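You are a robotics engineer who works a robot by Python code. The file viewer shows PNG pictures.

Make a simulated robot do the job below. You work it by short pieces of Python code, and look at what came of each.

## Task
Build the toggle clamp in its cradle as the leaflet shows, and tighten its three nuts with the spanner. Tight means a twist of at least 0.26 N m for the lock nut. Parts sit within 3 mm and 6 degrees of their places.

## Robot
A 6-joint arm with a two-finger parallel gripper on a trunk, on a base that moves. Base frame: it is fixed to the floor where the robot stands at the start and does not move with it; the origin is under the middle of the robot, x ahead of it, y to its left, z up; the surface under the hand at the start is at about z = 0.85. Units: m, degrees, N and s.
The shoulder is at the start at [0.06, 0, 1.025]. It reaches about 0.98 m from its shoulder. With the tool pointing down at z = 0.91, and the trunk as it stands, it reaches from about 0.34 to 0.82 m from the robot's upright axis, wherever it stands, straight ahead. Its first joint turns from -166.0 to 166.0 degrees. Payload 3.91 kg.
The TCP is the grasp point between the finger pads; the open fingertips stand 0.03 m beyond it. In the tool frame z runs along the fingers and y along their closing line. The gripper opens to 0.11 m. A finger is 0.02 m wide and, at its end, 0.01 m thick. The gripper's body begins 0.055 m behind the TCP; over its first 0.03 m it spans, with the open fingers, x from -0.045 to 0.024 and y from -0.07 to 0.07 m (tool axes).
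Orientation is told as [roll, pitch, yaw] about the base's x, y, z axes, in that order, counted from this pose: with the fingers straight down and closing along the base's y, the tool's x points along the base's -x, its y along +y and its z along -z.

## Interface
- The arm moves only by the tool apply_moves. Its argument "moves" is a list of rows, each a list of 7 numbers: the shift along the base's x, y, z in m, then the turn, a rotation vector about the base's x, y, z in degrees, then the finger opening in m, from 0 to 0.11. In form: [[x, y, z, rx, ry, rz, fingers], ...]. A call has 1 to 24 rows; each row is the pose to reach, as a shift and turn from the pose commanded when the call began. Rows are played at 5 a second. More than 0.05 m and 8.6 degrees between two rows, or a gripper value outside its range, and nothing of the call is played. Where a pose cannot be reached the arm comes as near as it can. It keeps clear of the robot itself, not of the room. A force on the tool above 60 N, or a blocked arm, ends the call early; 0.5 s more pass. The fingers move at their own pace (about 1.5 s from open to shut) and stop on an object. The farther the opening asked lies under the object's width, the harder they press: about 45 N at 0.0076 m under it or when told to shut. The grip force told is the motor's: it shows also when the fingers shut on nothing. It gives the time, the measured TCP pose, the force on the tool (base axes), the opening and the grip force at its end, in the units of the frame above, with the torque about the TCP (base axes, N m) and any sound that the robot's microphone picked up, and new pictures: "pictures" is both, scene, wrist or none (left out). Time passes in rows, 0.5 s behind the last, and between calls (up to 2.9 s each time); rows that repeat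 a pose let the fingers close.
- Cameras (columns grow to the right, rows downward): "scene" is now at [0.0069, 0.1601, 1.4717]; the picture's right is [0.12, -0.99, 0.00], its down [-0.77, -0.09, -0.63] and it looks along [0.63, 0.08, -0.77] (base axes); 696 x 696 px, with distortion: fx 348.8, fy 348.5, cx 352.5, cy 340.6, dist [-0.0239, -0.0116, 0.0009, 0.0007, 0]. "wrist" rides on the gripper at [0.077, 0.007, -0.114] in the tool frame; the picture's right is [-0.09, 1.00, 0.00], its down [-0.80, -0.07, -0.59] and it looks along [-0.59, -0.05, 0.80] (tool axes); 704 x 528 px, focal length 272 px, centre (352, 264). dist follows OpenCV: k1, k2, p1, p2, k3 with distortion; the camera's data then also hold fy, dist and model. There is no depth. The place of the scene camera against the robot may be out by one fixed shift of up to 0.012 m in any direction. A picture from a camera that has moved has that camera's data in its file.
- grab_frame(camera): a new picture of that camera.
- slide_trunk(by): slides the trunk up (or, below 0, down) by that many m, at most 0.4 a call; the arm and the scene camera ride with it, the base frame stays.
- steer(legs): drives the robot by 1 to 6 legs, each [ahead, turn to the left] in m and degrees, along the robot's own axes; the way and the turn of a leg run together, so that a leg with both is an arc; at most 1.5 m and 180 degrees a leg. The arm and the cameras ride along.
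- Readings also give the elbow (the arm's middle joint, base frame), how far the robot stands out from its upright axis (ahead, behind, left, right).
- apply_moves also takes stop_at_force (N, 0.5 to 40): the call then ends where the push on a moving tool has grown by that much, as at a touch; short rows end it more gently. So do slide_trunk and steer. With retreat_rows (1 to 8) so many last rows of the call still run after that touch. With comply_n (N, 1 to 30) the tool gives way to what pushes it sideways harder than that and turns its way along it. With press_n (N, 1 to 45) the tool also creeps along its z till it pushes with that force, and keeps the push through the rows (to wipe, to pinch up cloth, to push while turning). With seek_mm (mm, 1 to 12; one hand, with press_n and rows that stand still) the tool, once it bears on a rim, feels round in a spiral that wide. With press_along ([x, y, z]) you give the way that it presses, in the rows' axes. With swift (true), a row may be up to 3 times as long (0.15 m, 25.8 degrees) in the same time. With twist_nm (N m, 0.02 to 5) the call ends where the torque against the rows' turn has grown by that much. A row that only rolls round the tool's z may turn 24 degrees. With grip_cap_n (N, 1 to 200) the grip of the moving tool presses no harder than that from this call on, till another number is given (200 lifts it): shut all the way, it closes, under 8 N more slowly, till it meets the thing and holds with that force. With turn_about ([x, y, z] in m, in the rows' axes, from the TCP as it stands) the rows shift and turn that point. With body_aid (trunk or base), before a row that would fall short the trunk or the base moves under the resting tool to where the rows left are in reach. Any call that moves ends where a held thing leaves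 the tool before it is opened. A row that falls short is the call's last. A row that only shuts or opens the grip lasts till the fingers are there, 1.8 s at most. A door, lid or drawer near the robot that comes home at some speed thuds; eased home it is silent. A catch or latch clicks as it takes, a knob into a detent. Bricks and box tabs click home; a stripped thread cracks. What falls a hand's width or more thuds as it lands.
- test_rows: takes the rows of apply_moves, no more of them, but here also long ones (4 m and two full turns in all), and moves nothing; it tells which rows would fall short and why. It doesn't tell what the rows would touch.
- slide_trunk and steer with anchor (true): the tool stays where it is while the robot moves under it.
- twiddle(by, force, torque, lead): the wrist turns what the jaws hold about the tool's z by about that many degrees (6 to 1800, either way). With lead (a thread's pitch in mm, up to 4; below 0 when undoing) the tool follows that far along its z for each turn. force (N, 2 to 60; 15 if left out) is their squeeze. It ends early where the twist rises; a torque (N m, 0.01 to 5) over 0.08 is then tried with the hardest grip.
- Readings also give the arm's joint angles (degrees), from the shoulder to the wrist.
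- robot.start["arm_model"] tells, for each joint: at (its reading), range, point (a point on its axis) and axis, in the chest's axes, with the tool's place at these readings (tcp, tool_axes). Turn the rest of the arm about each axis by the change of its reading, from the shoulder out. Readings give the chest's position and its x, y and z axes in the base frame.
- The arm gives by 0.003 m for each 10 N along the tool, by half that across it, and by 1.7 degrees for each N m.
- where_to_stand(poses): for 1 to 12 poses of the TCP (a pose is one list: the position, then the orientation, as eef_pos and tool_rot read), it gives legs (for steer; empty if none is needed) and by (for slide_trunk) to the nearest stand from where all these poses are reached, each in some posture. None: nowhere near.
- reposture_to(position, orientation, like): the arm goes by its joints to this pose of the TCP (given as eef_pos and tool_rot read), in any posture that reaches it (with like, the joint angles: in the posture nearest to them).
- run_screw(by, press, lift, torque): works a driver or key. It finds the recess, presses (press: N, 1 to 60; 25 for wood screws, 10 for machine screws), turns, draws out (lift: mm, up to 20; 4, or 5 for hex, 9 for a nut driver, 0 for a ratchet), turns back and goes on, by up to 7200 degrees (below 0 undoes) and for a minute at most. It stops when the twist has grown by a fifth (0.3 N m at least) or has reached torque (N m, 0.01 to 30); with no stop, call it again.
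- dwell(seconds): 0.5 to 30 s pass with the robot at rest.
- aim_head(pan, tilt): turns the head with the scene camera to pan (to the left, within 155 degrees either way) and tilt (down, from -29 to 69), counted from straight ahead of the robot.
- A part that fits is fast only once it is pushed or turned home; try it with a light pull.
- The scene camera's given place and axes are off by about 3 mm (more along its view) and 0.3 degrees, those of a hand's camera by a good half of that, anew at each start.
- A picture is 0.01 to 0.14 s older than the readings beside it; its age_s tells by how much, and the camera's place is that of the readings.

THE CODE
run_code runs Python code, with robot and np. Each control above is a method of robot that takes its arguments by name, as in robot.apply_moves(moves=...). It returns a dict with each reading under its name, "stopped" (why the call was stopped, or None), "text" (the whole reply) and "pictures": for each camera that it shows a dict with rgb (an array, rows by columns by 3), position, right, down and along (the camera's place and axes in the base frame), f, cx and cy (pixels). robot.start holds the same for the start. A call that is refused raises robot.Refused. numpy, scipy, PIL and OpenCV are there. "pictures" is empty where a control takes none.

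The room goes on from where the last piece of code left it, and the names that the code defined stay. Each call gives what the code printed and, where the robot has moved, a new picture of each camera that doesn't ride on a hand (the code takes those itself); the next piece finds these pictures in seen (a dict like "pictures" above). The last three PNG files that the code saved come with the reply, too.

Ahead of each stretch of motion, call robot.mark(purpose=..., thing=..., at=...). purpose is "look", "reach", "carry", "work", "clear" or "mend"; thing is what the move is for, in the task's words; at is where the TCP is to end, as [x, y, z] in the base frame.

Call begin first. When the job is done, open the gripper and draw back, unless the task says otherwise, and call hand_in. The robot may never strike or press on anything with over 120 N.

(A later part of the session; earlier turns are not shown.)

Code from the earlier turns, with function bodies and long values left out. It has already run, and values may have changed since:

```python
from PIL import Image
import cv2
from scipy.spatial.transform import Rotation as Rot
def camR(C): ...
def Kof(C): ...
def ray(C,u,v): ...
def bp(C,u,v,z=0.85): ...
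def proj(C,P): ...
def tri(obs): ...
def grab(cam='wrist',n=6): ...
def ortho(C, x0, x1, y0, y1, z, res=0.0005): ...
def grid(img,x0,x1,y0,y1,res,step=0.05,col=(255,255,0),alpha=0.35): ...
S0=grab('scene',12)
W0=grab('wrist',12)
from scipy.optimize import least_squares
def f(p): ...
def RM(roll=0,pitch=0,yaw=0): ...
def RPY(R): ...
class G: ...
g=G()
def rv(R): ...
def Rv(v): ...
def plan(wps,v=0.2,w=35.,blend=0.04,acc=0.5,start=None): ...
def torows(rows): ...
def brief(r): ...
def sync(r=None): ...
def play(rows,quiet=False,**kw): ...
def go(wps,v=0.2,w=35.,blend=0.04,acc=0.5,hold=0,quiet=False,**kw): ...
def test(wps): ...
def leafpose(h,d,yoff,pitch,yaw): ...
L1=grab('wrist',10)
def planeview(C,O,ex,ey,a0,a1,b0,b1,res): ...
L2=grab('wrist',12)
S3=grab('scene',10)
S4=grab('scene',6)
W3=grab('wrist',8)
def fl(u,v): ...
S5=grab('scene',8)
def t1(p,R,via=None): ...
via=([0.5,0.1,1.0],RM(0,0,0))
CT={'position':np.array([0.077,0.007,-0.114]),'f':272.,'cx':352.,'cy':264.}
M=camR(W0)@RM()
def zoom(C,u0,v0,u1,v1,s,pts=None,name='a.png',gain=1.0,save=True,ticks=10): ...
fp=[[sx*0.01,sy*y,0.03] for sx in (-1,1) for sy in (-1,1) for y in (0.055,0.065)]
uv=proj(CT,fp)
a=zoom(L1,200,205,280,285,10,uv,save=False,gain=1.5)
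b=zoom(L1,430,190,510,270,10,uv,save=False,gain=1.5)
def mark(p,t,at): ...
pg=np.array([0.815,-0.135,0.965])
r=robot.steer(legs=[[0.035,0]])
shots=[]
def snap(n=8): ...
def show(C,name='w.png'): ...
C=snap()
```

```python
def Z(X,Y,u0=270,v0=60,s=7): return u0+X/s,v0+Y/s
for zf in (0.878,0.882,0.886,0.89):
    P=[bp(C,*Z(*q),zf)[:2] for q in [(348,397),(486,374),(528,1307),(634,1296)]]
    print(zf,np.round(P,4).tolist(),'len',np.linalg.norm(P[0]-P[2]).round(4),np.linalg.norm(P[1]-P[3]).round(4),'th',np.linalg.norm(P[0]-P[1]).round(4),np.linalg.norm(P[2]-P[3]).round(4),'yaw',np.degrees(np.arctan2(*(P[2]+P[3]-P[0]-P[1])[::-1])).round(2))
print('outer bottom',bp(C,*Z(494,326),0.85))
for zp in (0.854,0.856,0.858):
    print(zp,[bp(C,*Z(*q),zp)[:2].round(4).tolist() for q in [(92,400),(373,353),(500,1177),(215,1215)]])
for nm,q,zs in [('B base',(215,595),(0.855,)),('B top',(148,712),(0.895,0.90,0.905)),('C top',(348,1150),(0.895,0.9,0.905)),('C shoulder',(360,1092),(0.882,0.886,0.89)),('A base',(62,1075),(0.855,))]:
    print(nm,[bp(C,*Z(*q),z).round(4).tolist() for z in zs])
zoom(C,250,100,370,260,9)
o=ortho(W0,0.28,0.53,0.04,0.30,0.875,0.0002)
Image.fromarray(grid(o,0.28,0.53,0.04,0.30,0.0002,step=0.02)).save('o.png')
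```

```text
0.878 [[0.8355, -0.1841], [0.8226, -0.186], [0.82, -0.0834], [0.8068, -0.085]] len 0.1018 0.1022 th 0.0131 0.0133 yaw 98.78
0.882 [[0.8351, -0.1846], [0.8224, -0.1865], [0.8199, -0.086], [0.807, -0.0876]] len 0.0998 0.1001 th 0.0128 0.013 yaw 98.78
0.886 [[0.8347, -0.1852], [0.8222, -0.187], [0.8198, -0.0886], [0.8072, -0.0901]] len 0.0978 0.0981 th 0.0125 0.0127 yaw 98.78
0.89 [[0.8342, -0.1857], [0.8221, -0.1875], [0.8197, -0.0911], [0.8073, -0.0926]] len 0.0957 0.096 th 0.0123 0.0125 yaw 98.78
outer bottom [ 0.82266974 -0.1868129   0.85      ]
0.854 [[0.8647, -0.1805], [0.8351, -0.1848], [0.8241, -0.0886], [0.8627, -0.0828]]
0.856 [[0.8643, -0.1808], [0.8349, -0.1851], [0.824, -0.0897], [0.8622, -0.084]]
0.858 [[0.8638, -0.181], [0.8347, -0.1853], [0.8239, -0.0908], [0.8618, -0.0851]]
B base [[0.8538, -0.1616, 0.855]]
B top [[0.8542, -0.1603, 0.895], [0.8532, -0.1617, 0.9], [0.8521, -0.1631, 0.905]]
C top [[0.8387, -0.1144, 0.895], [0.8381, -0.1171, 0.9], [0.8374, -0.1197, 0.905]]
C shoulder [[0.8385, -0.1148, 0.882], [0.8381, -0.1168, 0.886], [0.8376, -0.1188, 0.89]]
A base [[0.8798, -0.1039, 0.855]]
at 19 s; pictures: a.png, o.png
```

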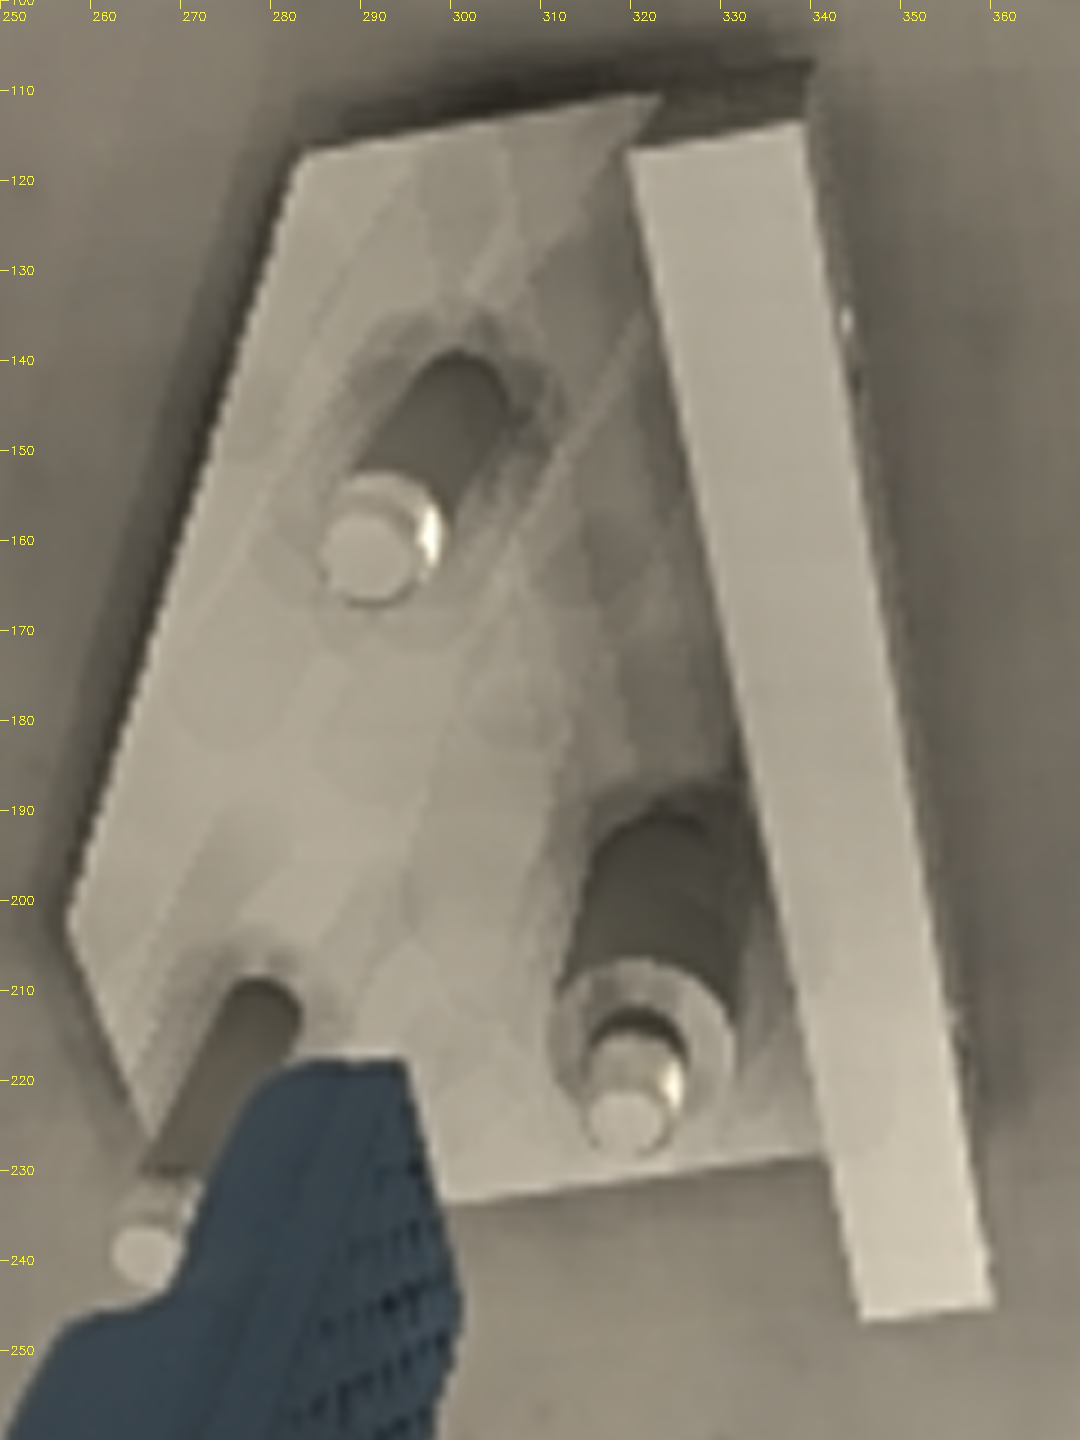

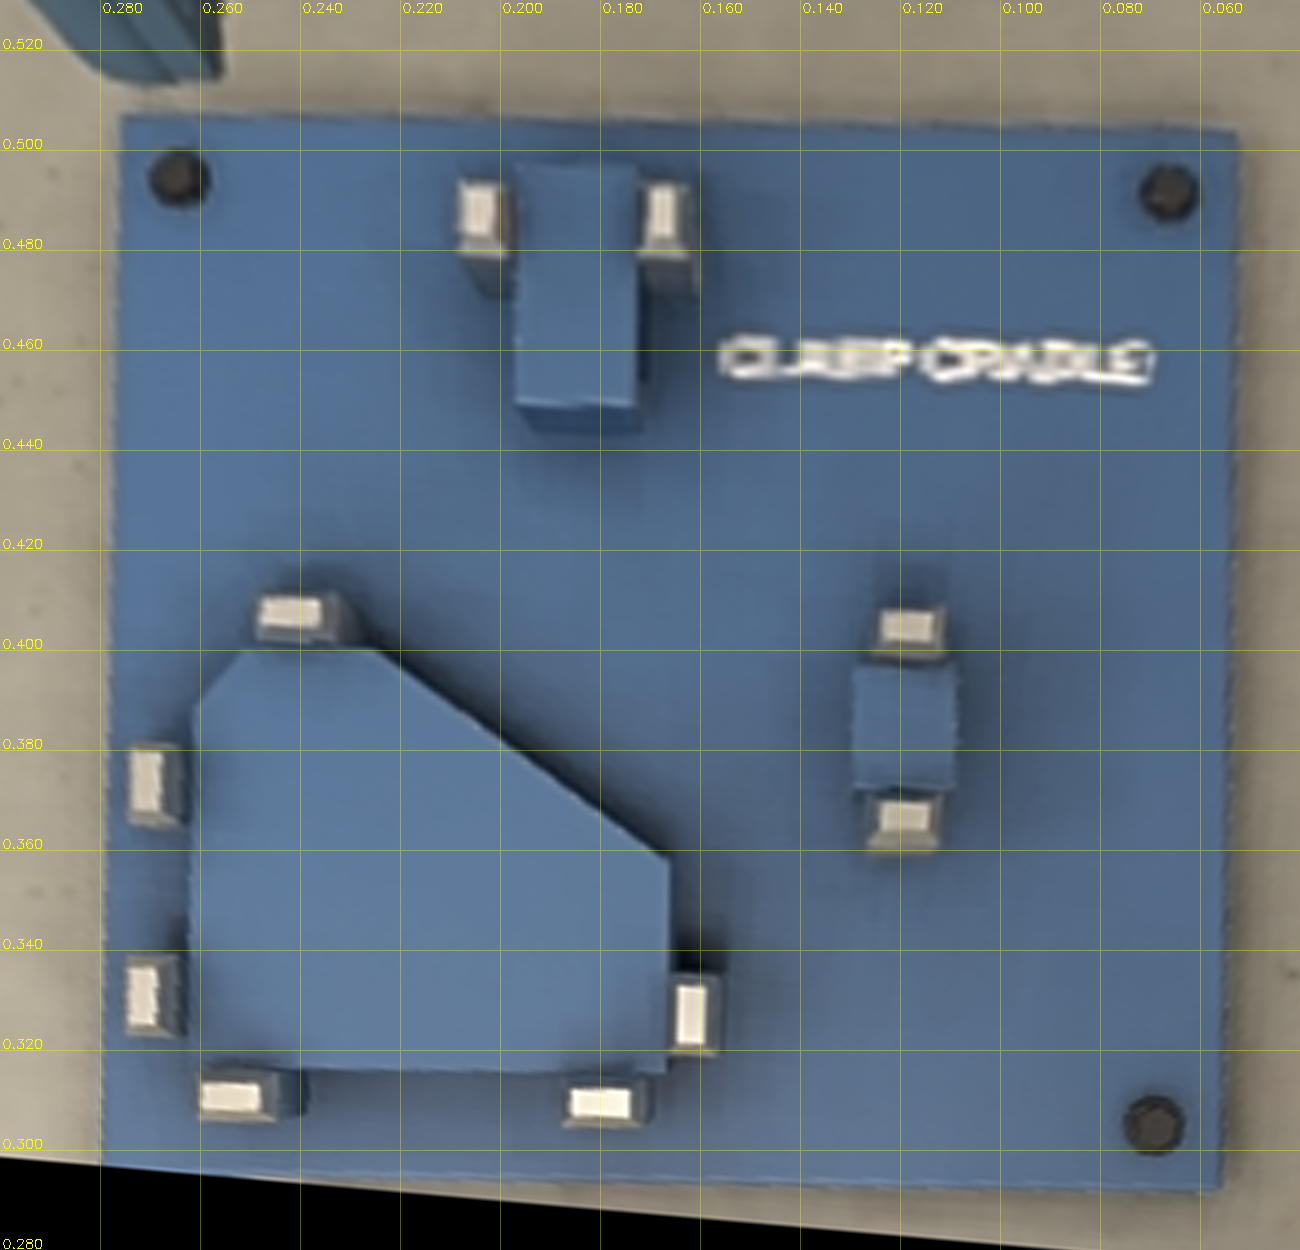

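```python
fobs=[(0.1101,[(1,-1,252.3,221.8),(-1,-1,261,248.5),(1,1,447,205.3),(-1,1,443.8,235)]),(0.0593,[(1,-1,295.0,217.9),(-1,-1,301.4,245.5),(1,1,401.7,208.7),(-1,1,400.8,238)])]
Ms=[camR(c)@r for c,r in [(W0,RM()),(L2,RM(0,-32.9,-0.1)),(L1,RM(0.1,-45.1,2.6)),(W3,RM(0.1,-35.3,72)),(C,C['read'][1])]]
Mg=Rot.from_matrix(np.array(Ms)).mean().as_matrix(); print(Mg.round(4))
print(C['read'][1].T@(C['position']-C['read'][0]))
def camT(x):
    M=Mg@Rv(x[3:6]); return {'position':np.array([0.077,0.007,-0.114])+x[:3],'right':M[0],'down':M[1],'along':M[2],'f':272.,'cx':352.,'cy':264.}
def res(x,sz):
    c=camT(x); o=[]
    for gap,l in fobs:
        for sx,sy,u,v in l: o+=list((proj(c,[sx*x[8],sy*(gap/2+x[7]),x[6]])[0]-[u,v])/0.5)
    return np.r_[o,x[:3]/0.0015,x[3:6]/0.17,(x[6]-0.03)/sz,x[7]/0.001,(x[8]-0.01)/0.001]
for sz in (1e-4,3e-3):
    r=least_squares(res,np.r_[np.zeros(6),0.03,0,0.01],args=(sz,),x_scale=[1e-3]*3+[0.1]*3+[1e-3]*3); print(r.x.round(4),r.cost,(r.fun[:16]*0.5).round(1))
```

```text
[[-8.810e-02  9.961e-01  2.000e-04]
 [-8.006e-01 -7.070e-02 -5.950e-01]
 [-5.927e-01 -5.260e-02  8.037e-01]]
[ 0.07665263  0.00669394 -0.11333414]
[ 0.0012  0.0014  0.0017  0.067  -0.0792 -0.0286  0.03    0.001   0.0095] 4.040169887435487 [-0.3 -0.4  0.3  0.1  0.2  0.1 -0.4 -0.3 -0.  -0.1  0.1  0.1 -0.1  0.4
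  0.2 -0.1]
[ 0.0009  0.0014  0.0005  0.0635 -0.0495 -0.0298  0.0281  0.0008  0.0095] 3.3127280573708098 [-0.4 -0.4  0.3  0.1  0.3  0.1 -0.3 -0.3  0.1 -0.1  0.2  0.1 -0.1  0.4
  0.2 -0. ]
at 19 s; pictures: none, as the robot has not moved
```

```python
XC=np.array([0.0010,0.0014,0.0010,0.065,-0.06,-0.029]); CT=camT(XC); CAMP=CT['position']; MC=camR(CT)
CAMG=np.array([0.0772,0.0069,-0.1136])
def campose(C,p,R):
    D=dict(C); M=MC@R.T; D['position']=p+R@CAMP; D['right'],D['down'],D['along']=M; D['tcp']=(p,R); return D
def tcp_from_cam(C):
    R=camR(C).T@Mg; return C['position']-R@CAMG,R
def fix(C):
    p,R=tcp_from_cam(C)
    if 'read' in C:
        p=(p+C['read'][0])/2; R=Rot.from_matrix([R,C['read'][1]]).mean().as_matrix()
    return campose(C,p,R)
D=fix(C); print(D['tcp'][0],RPY(D['tcp'][1]))
P=np.array([bp(D,*Z(*q),0.886)[:2] for q in [(348,397),(486,374),(528,1307),(634,1296)]]); print(P)
eu=(P[2]+P[3]-P[0]-P[1]); L=np.linalg.norm(eu)/2; eu/=2*L; yawb=np.degrees(np.arctan2(eu[1],eu[0])); print(L,yawb)
gp=(P[0]+P[1])/2+0.043*eu; print(gp)
Rb=RM(0,0,yawb)
mark('reach','base bracket',[*gp,0.894])
go([([*gp,0.942],Rb,0.026),([*gp,0.894],Rb,0.026)],v=0.045,w=20,blend=0.008)
C=snap(); zoom(C,250,130,460,310,7)
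```

```text
[ 0.81435209 -0.1351214   0.96429587] [ 0.23351945  0.30675433 95.15268111]
[[ 0.83269648 -0.18703171]
 [ 0.82032542 -0.18885053]
 [ 0.81787891 -0.09084601]
 [ 0.8052793  -0.09236942]]
0.09748376985335788 98.8108287481006
[ 0.81992453 -0.14544854]
t 20.9 pos [0.8173, -0.1458, 0.8949] rot [0.0, 0.2, 98.7] F [0.8, 0.4, 0.9] T [0.01, 0.04, 0.02] gap 0.0253 gf 0.1 stop None
    joints allow a turn about the tool's z of: [280.0, -60.0]
at 21 s; pictures: scene, a.png
```

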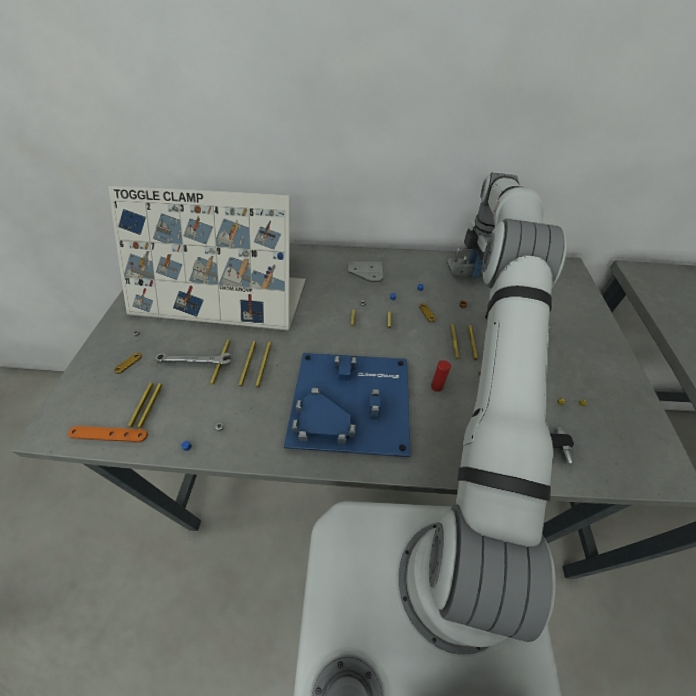

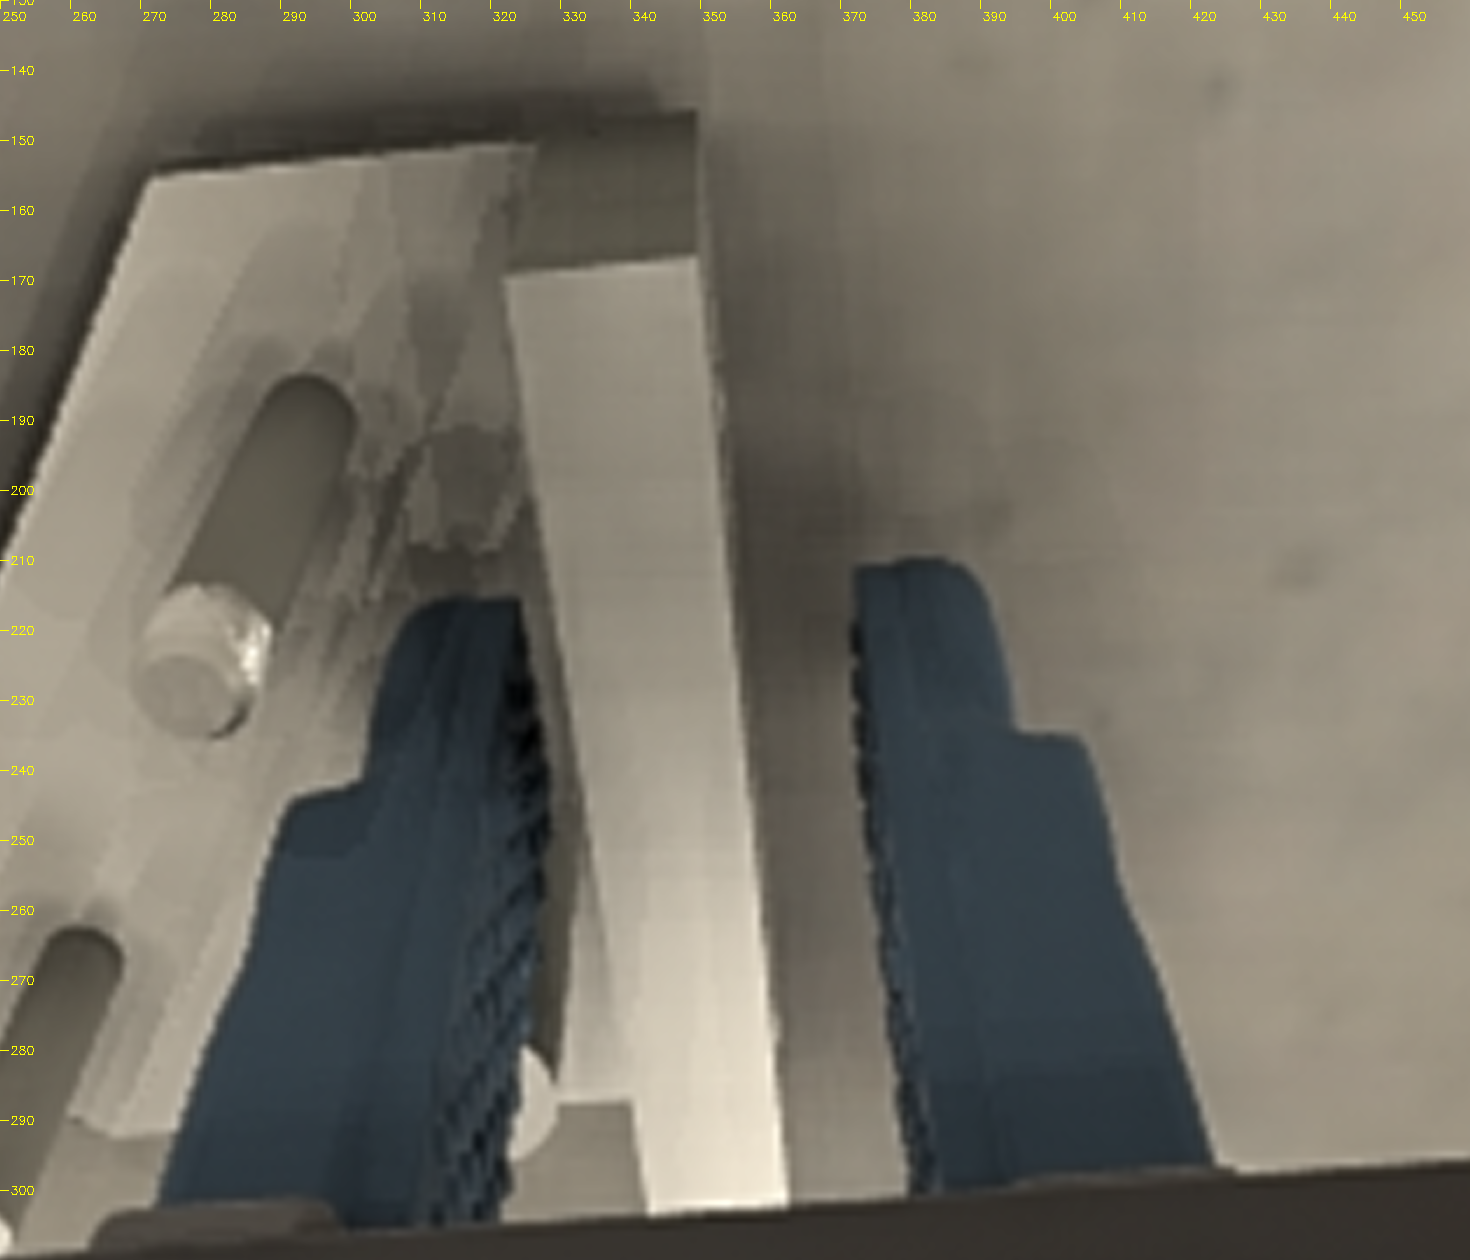

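```python
D1=fix(shots[0]); D2=fix(shots[1]); print(D2['tcp'][0],tcp_from_cam(shots[1])[0])
Z2=lambda X,Y:Z(X,Y,250,130,7)
for nm,a,b in [('fl in',(348,397),(506,275)),('fl out',(486,374),(698,257)),('pl',(92,400),(148,177)),('pl in',(373,353),(537,143)),('bottom',(494,326),(697,109)),('Btop',(148,712),(188,695))]:
    print(nm,tri([(D1,*Z(*a)),(D2,*Z2(*b))]))
for q in [(506,275),(698,257),(648,1215),(790,1208)]: print(bp(CT,*Z2(*q),0.008).round(4))
```

```text
[ 0.81750832 -0.14599058  0.89486344] [ 0.81771663 -0.14618116  0.89482689]
fl in (array([ 0.83145233, -0.18809857,  0.89360052]), [array([ 0.8, -0.1]), array([-1.2,  0. ])])
fl out (array([ 0.8198469 , -0.18987055,  0.89367441]), [array([ 0.3, -0.1]), array([-0.5,  0.1])])
pl (array([ 0.86128147, -0.18294314,  0.85858146]), [array([0.5, 0.2]), array([-0.6, -0.2])])
pl in (array([ 0.8320195 , -0.18758828,  0.86079423]), [array([ 0.6, -0.1]), array([-0.9,  0.1])])
bottom (array([ 0.82022263, -0.18939417,  0.85529038]), [array([ 0.4, -0.2]), array([-0.6,  0.2])])
Btop (array([ 0.84985494, -0.16486225,  0.90476172]), [array([0.5, 0.1]), array([-0.7, -0.1])])
[ 0.0417 -0.0078  0.008 ]
[0.0418 0.0043 0.008 ]
[-0.0409 -0.0079  0.008 ]
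[-0.0411  0.0046  0.008 ]
at 21 s; pictures: none, as the robot has not moved
```

```python
p=g.p+g.R@np.array([0,-0.0017,0])
r=play([(p,g.R,0.018),(p,g.R,0.0),(p,g.R,0.0)])
C=snap(); zoom(C,240,130,450,310,7)
```

```text
t 22.3 pos [0.8198, -0.1458, 0.892] rot [0.1, 0.2, 98.7] F [-0.7, 0.2, 0.2] T [0.13, -0.09, 0.05] gap 0.0118 gf 45.8 stop None
    mean force: [-0.88, -0.09, 0.09] | joints allow a turn about the tool's z of: [280.0, -60.0]
at 22 s; pictures: scene, a.png
```

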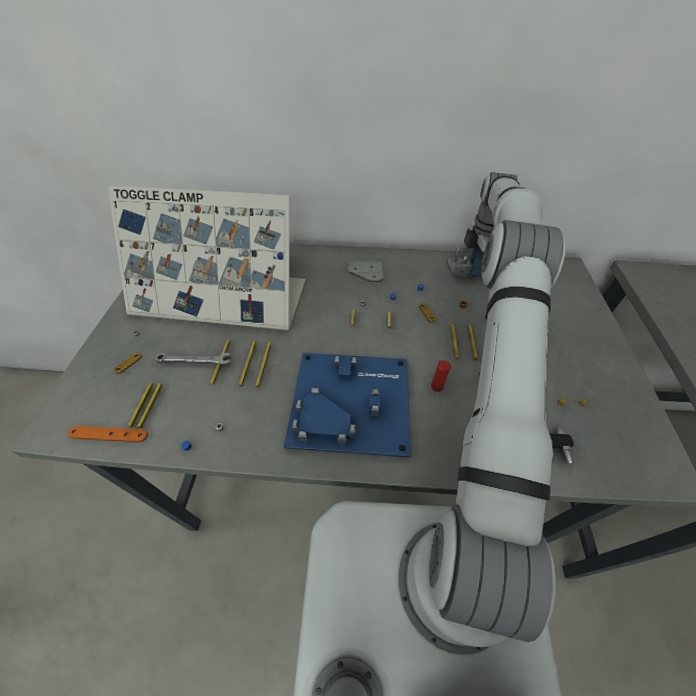

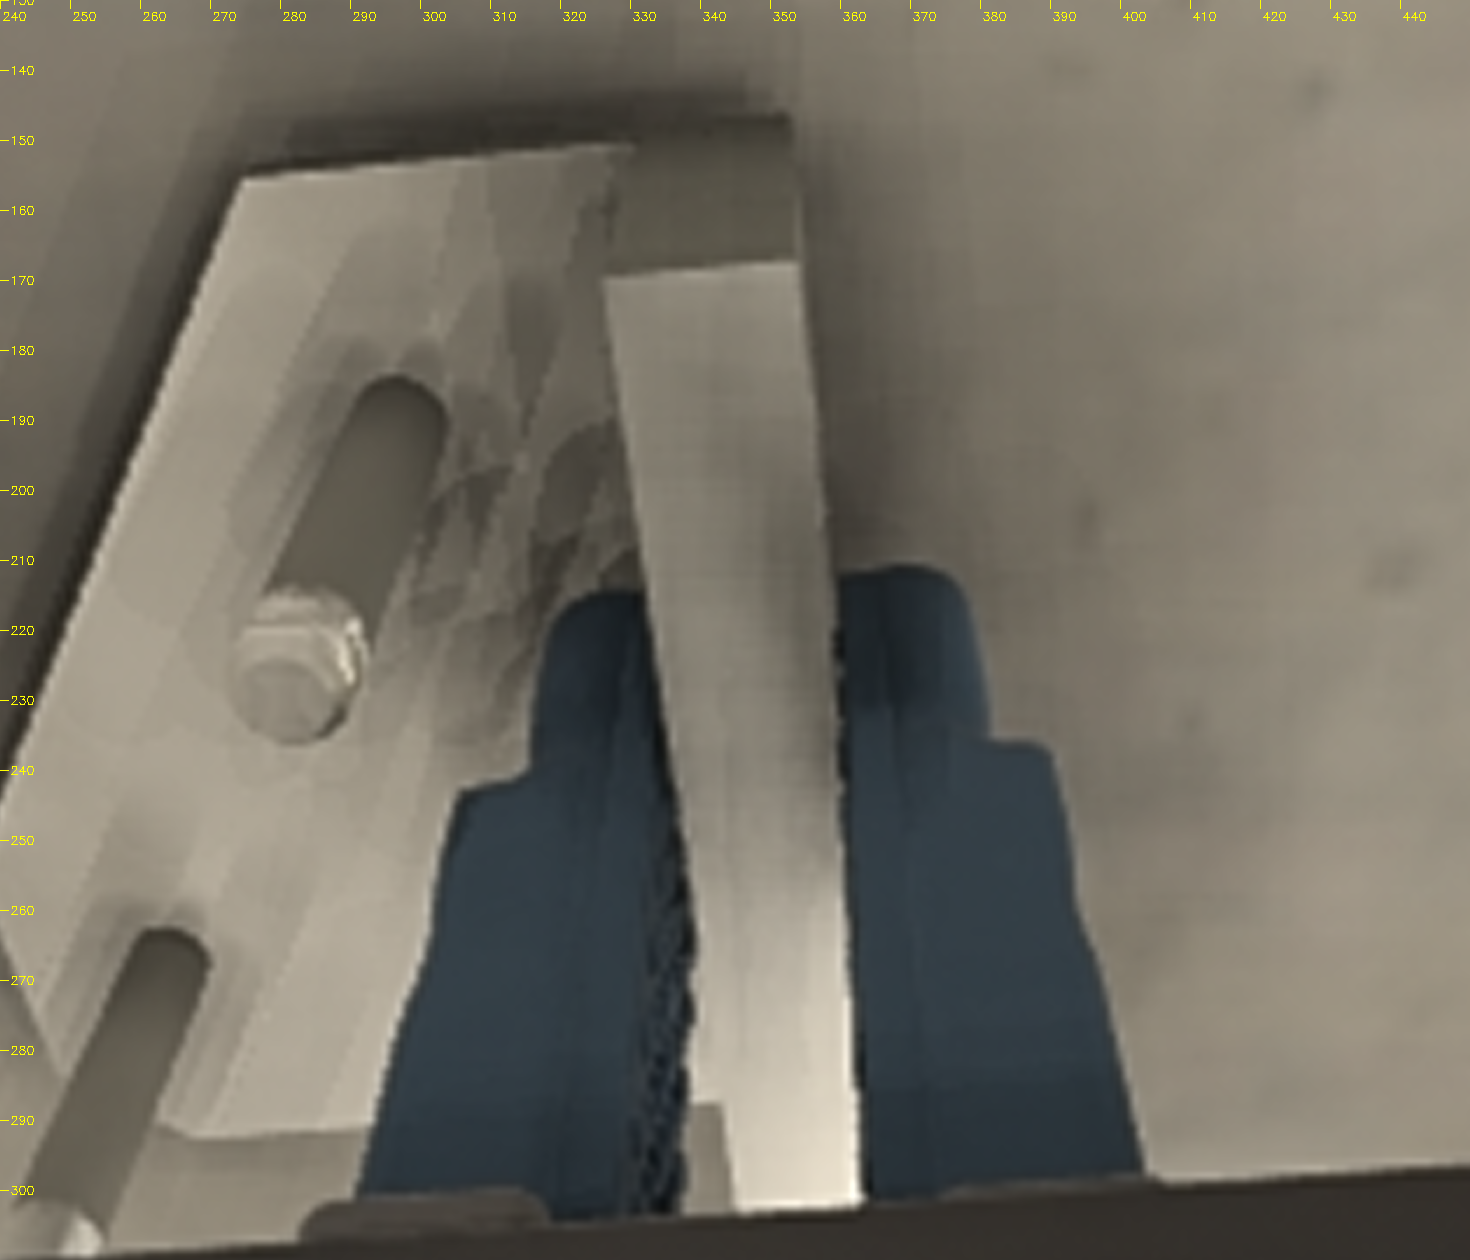

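```python
print(tcp_from_cam(shots[2])[0],g.p)
mark('carry','base bracket',[0.3215,0.210,0.915])
go([(g.p+[-0.005,0,0.06],None,None),([0.74,-0.10,1.01],None,None),([0.40,0.17,1.01],RM(0,0,89.3),None),([0.3225,0.210,0.965],RM(0,0,89.3),None)],v=0.2,w=30,blend=0.05,hold=1)
C=snap(); show(C); zoom(C,170,60,420,310,6)
print(g.last['joint angles'],tcp_from_cam(C)[0])
```

```text
[ 0.8212845  -0.14517941  0.89347508] [ 0.82160447 -0.14518815  0.894     ]
t 26.8 pos [0.3225, 0.2109, 0.9653] rot [0.2, -0.1, 89.3] F [0.2, 0.7, -6.4] T [-0.05, 0.15, -0.03] gap 0.0118 gf 45.3 stop None
    joints allow a turn about the tool's z of: [220.0, -120.0]
[-42.9, 0.2, 0.0, 139.0, 0.1, 41.0, -46.5] [0.32298858 0.21087077 0.96418733]
at 27 s; pictures: scene, w.png, a.png
```

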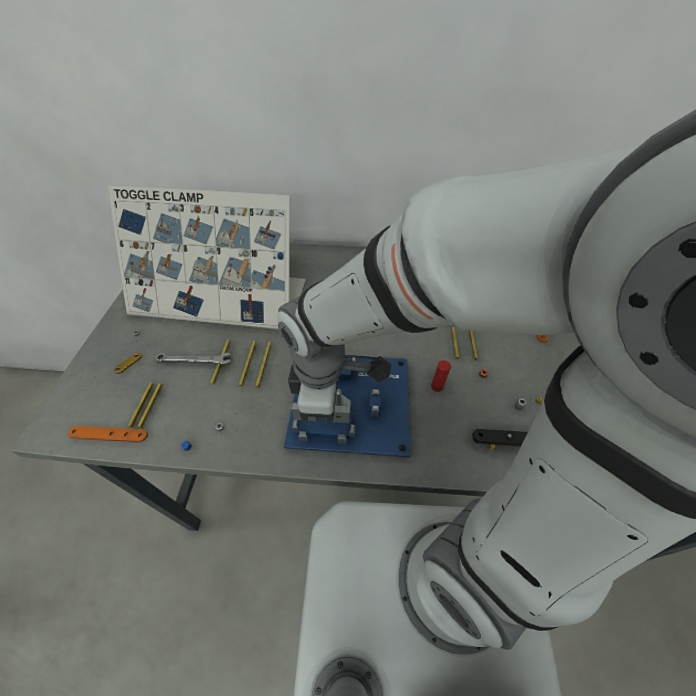

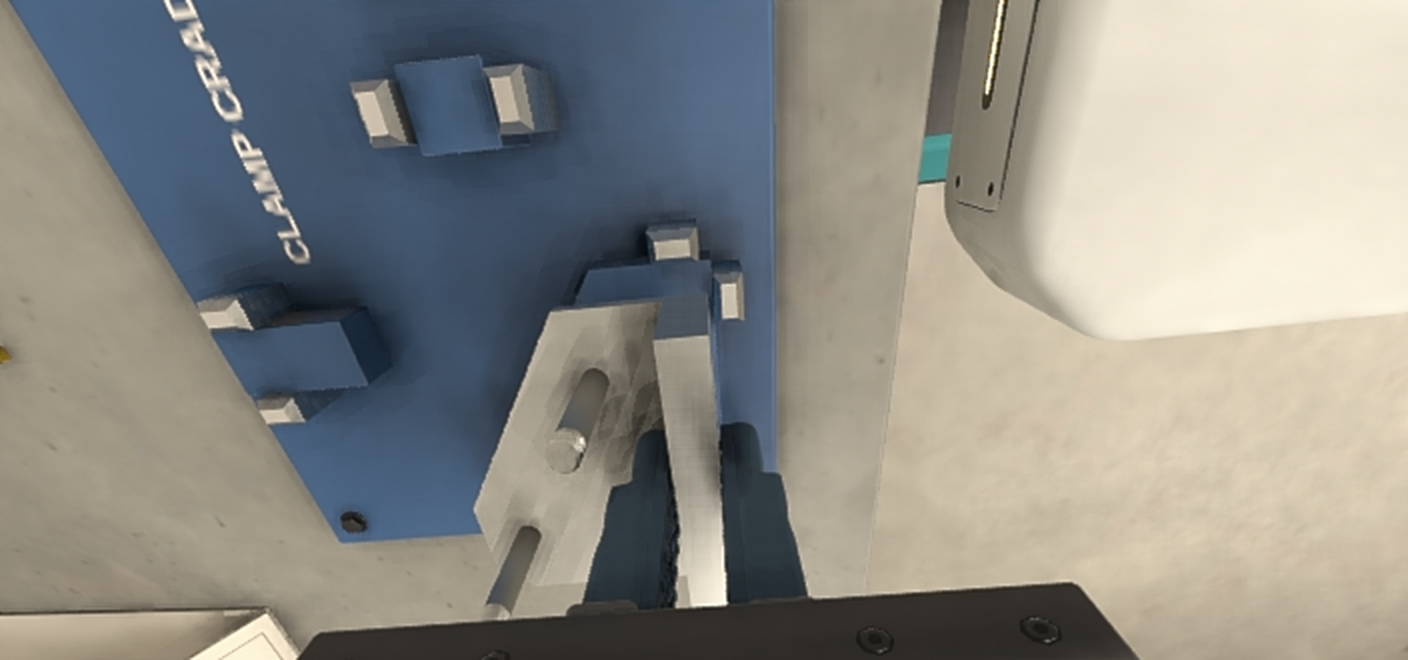

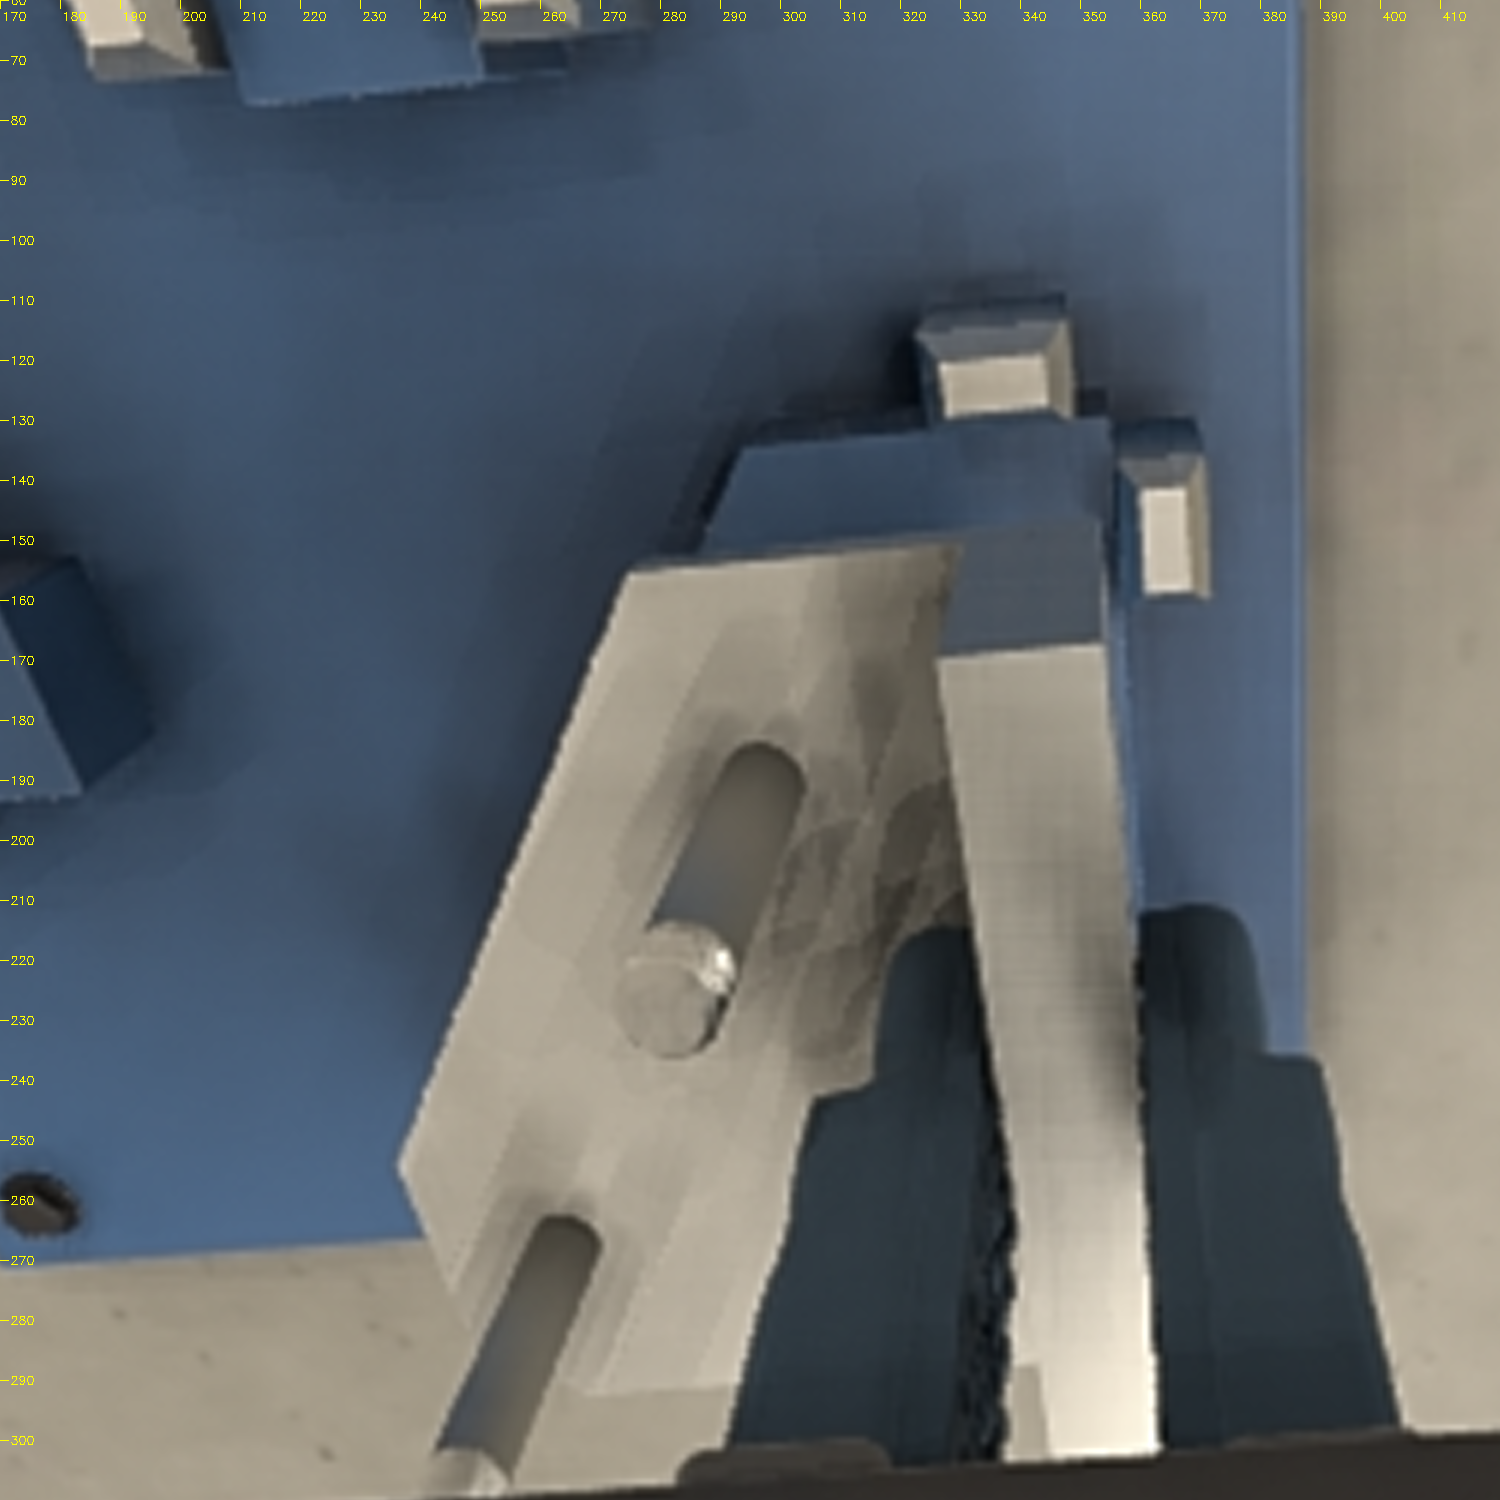

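```python
W0['read']=(np.array(robot.start['eef_pos']),RM(*robot.start['tool_rot'])); D0=fix(W0); D3=fix(C)
zoom(W0,270,0,510,215,6,name='a.png')
zoom(C,80,10,390,280,5,name='b.png')
```

```text
at 27 s; pictures: a.png, b.png
```

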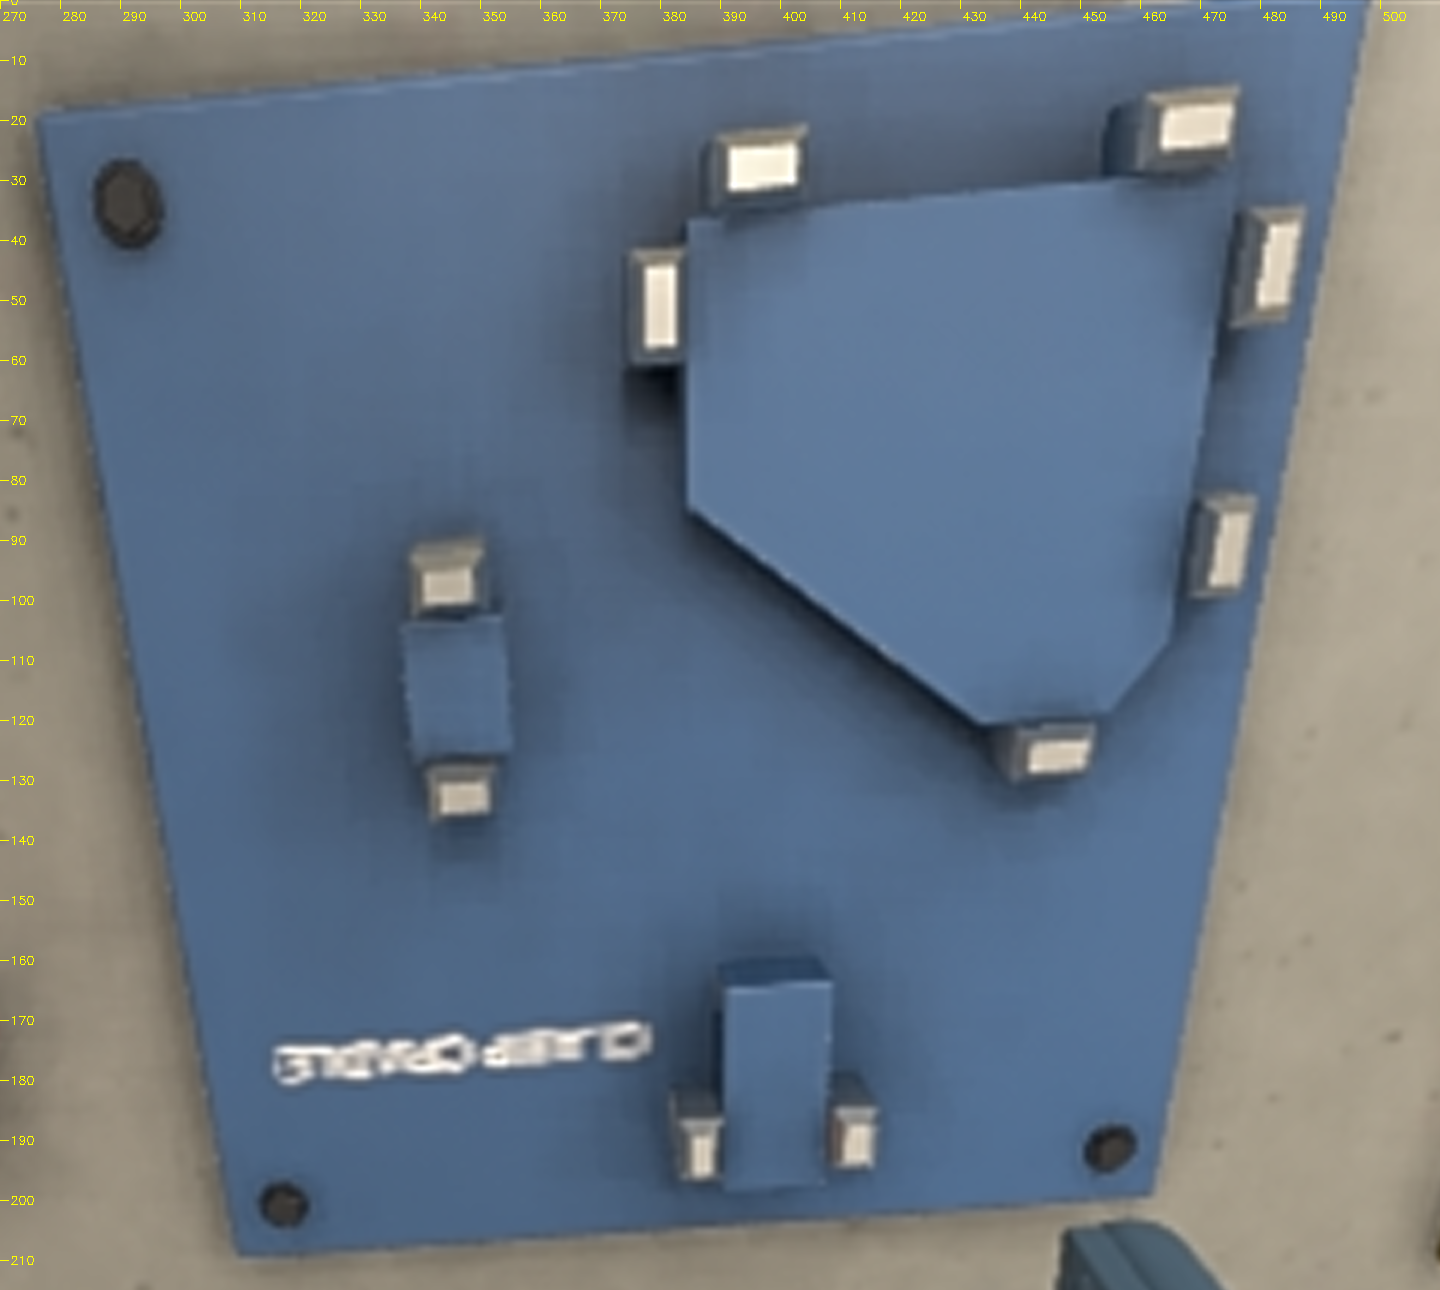

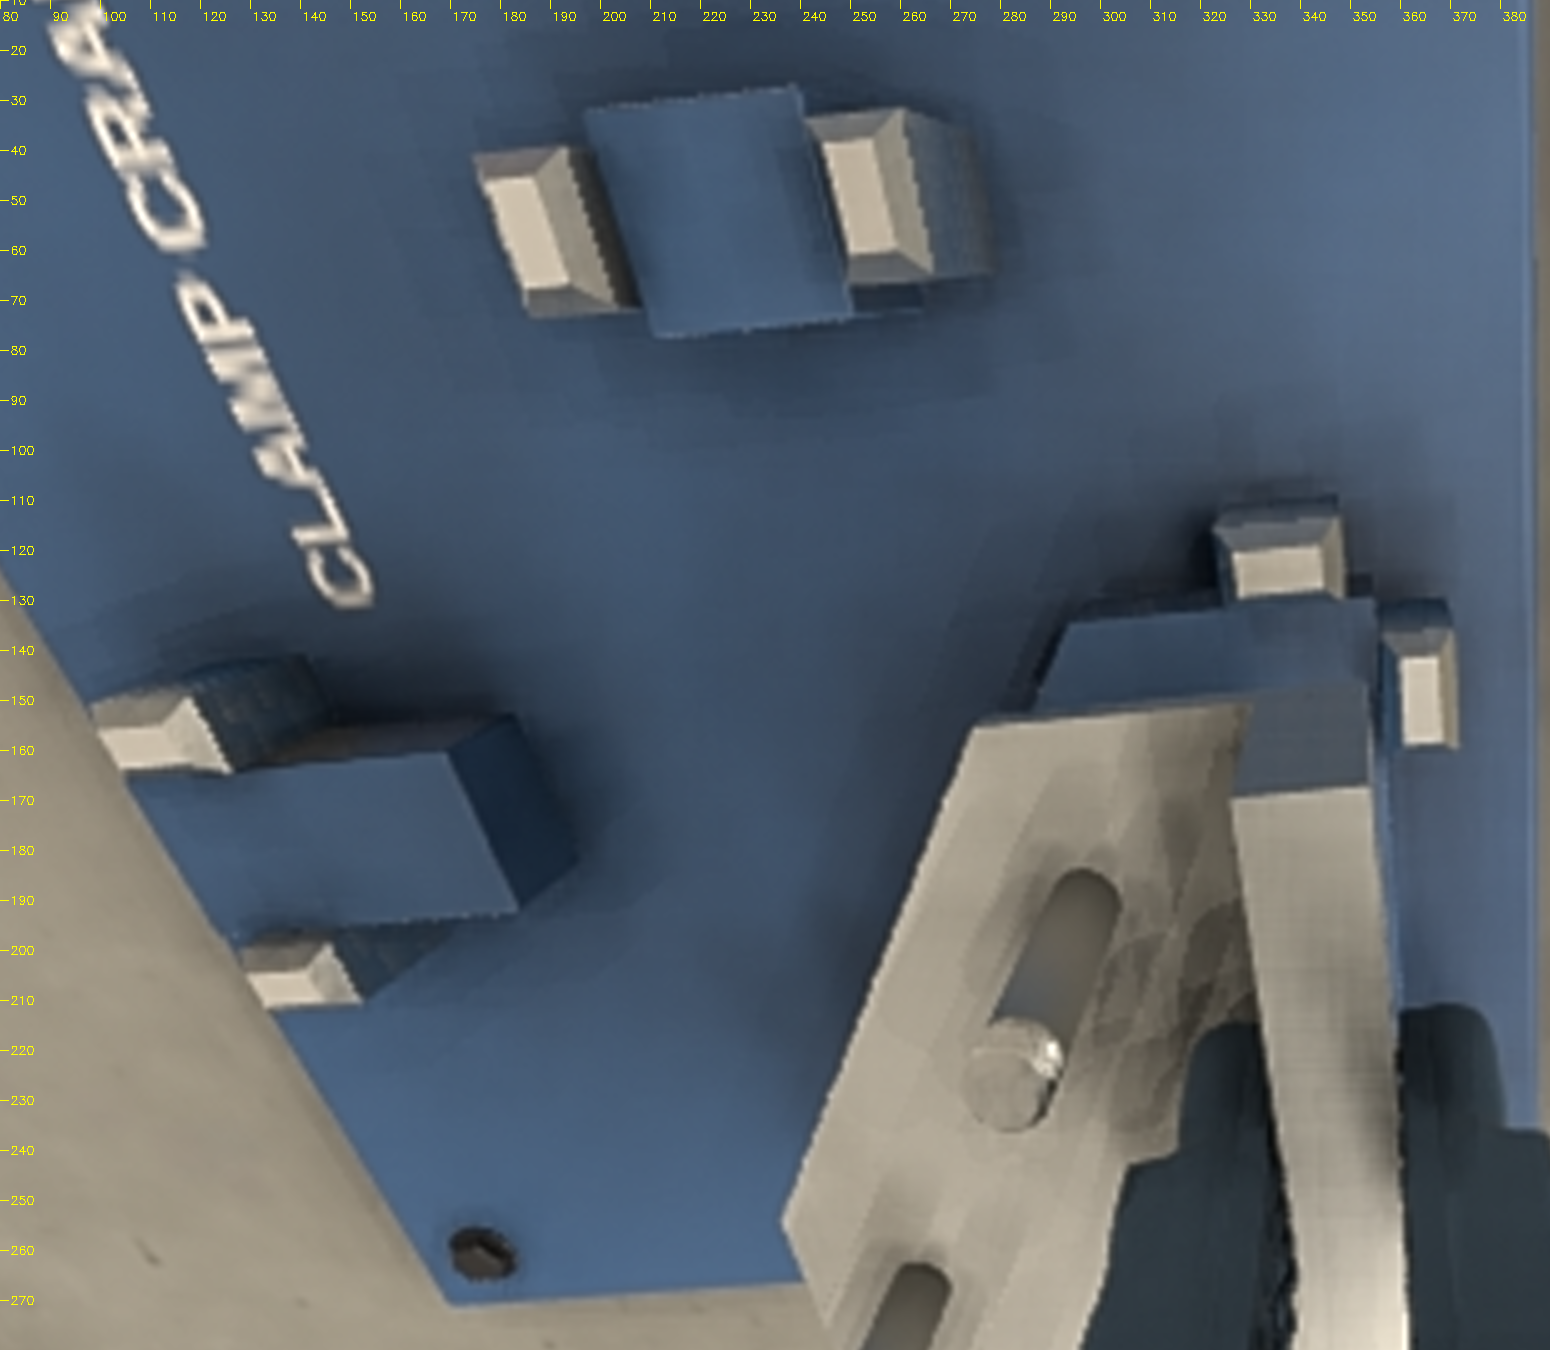

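```python
Za=lambda X,Y:Z(X,Y,270,0,6); Zb=lambda X,Y:Z(X,Y,80,10,5)
LM={'pad_nr':((688,220),(1374,600)),'pad_fr':((690,510),(1067,624)),'g_r':((660,305),(1280,571)),'g_nr':((762,167),(1423,701)),'ga_n':((448,585),(863,197)),'ga_f':((463,798),(525,233)),
'ar_nr':((402,622),(797,87)),'ar_nl':((502,615),(853,317)),'ar_fr':((412,753),(583,110)),'ar_fl':((512,750),(655,337)),'hr_r':((724,988),(447,752)),'hr_l':((832,983),(518,911)),'gh_r':((702,1155),(143,747)),'gh_l':((857,1142),(288,988)),'pl_fl':((1154,1194),(450,1304)),'sc_fl':((1110,1149),(483,1255))}
LP={}
for k,(a,b) in LM.items():
    P,e_=tri([(D0,*Za(*a)),(D3,*Zb(*b))]); LP[k]=P; print(k,P.round(4),e_)
p,R=D3['tcp']; print(p,RPY(R))
for nm,q,zs in [('out top',(1371,787),(0.006,0.008,0.010)),('in top',(1231,798),(0.006,0.008,0.01)),('out bot',(1367,683),(0.042,0.044,0.046)),('pl corner',(973,727),(0.036,0.038,0.04)),('pl in',(1250,704),(0.036,0.038,0.04)),('far',(782,1222),(0.036,0.038,0.04))]:
    print(nm,[(p+R@bp(CT,*Zb(*q),z)).round(4).tolist() for z in zs])
```

```text
pad_nr [0.3149 0.1673 0.8869] [array([ 0.1, -0.2]), array([-0.2, -0.1])]
pad_fr [0.3572 0.1683 0.8745] [array([ 0.1, -0.1]), array([-0.2, -0.2])]
g_r [0.326  0.1619 0.8926] [array([ 0.1, -0.2]), array([-0.2, -0.3])]
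g_nr [0.3095 0.1791 0.8917] [array([ 0., -0.]), array([-0.1, -0. ])]
ga_n [0.3634 0.1218 0.8994] [array([0.4, 0. ]), array([-0.1, -1.1])]
ga_f [0.3991 0.1212 0.8998] [array([0.4, 0. ]), array([-0.3, -1.2])]
ar_nr [0.3692 0.1122 0.8929] [array([0.3, 0.1]), array([-0.1, -0.8])]
ar_nl [0.3695 0.1314 0.8934] [array([ 0.5, -0. ]), array([-0.3, -1.2])]
ar_fr [0.3914 0.1118 0.8939] [array([0.4, 0. ]), array([-0.2, -1.2])]
ar_fl [0.3928 0.1312 0.8918] [array([ 0.3, -0. ]), array([-0.2, -0.7])]
hr_r [0.4455 0.1741 0.8817] [array([ 0.4, -0.2]), array([-0.6, -0.8])]
hr_l [0.4466 0.1975 0.8813] [array([ 0.3, -0.1]), array([-0.4, -0.4])]
gh_r [0.4804 0.1679 0.8892] [array([ 0.3, -0.1]), array([-0.5, -0.6])]
gh_l [0.4801 0.2028 0.89  ] [array([ 0.1, -0.1]), array([-0.2, -0.2])]
pl_fl [0.5127 0.2831 0.86  ] [array([-0.3,  0.2]), array([0.4, 0.3])]
sc_fl [0.4986 0.2701 0.8623] [array([ 0.1, -0.1]), array([-0.1, -0.1])]
[0.32274429 0.21088538 0.96474367] [ 1.48639950e-01 -1.09763203e-02  8.93595294e+01]
out top [[0.316, 0.1691, 0.9588], [0.3161, 0.1697, 0.9568], [0.3161, 0.1703, 0.9548]]
in top [[0.3282, 0.1688, 0.9587], [0.3284, 0.1694, 0.9567], [0.3286, 0.17, 0.9547]]
out bot [[0.3161, 0.169, 0.9228], [0.3161, 0.1694, 0.9208], [0.3161, 0.1699, 0.9188]]
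pl corner [[0.3576, 0.1678, 0.9286], [0.3582, 0.1682, 0.9266], [0.3588, 0.1687, 0.9246]]
pl in [[0.3283, 0.1684, 0.9287], [0.3285, 0.1689, 0.9267], [0.3287, 0.1694, 0.9247]]
far [[0.3997, 0.2269, 0.9285], [0.4009, 0.2282, 0.9265], [0.402, 0.2294, 0.9245]]
at 27 s; pictures: none, as the robot has not moved
```

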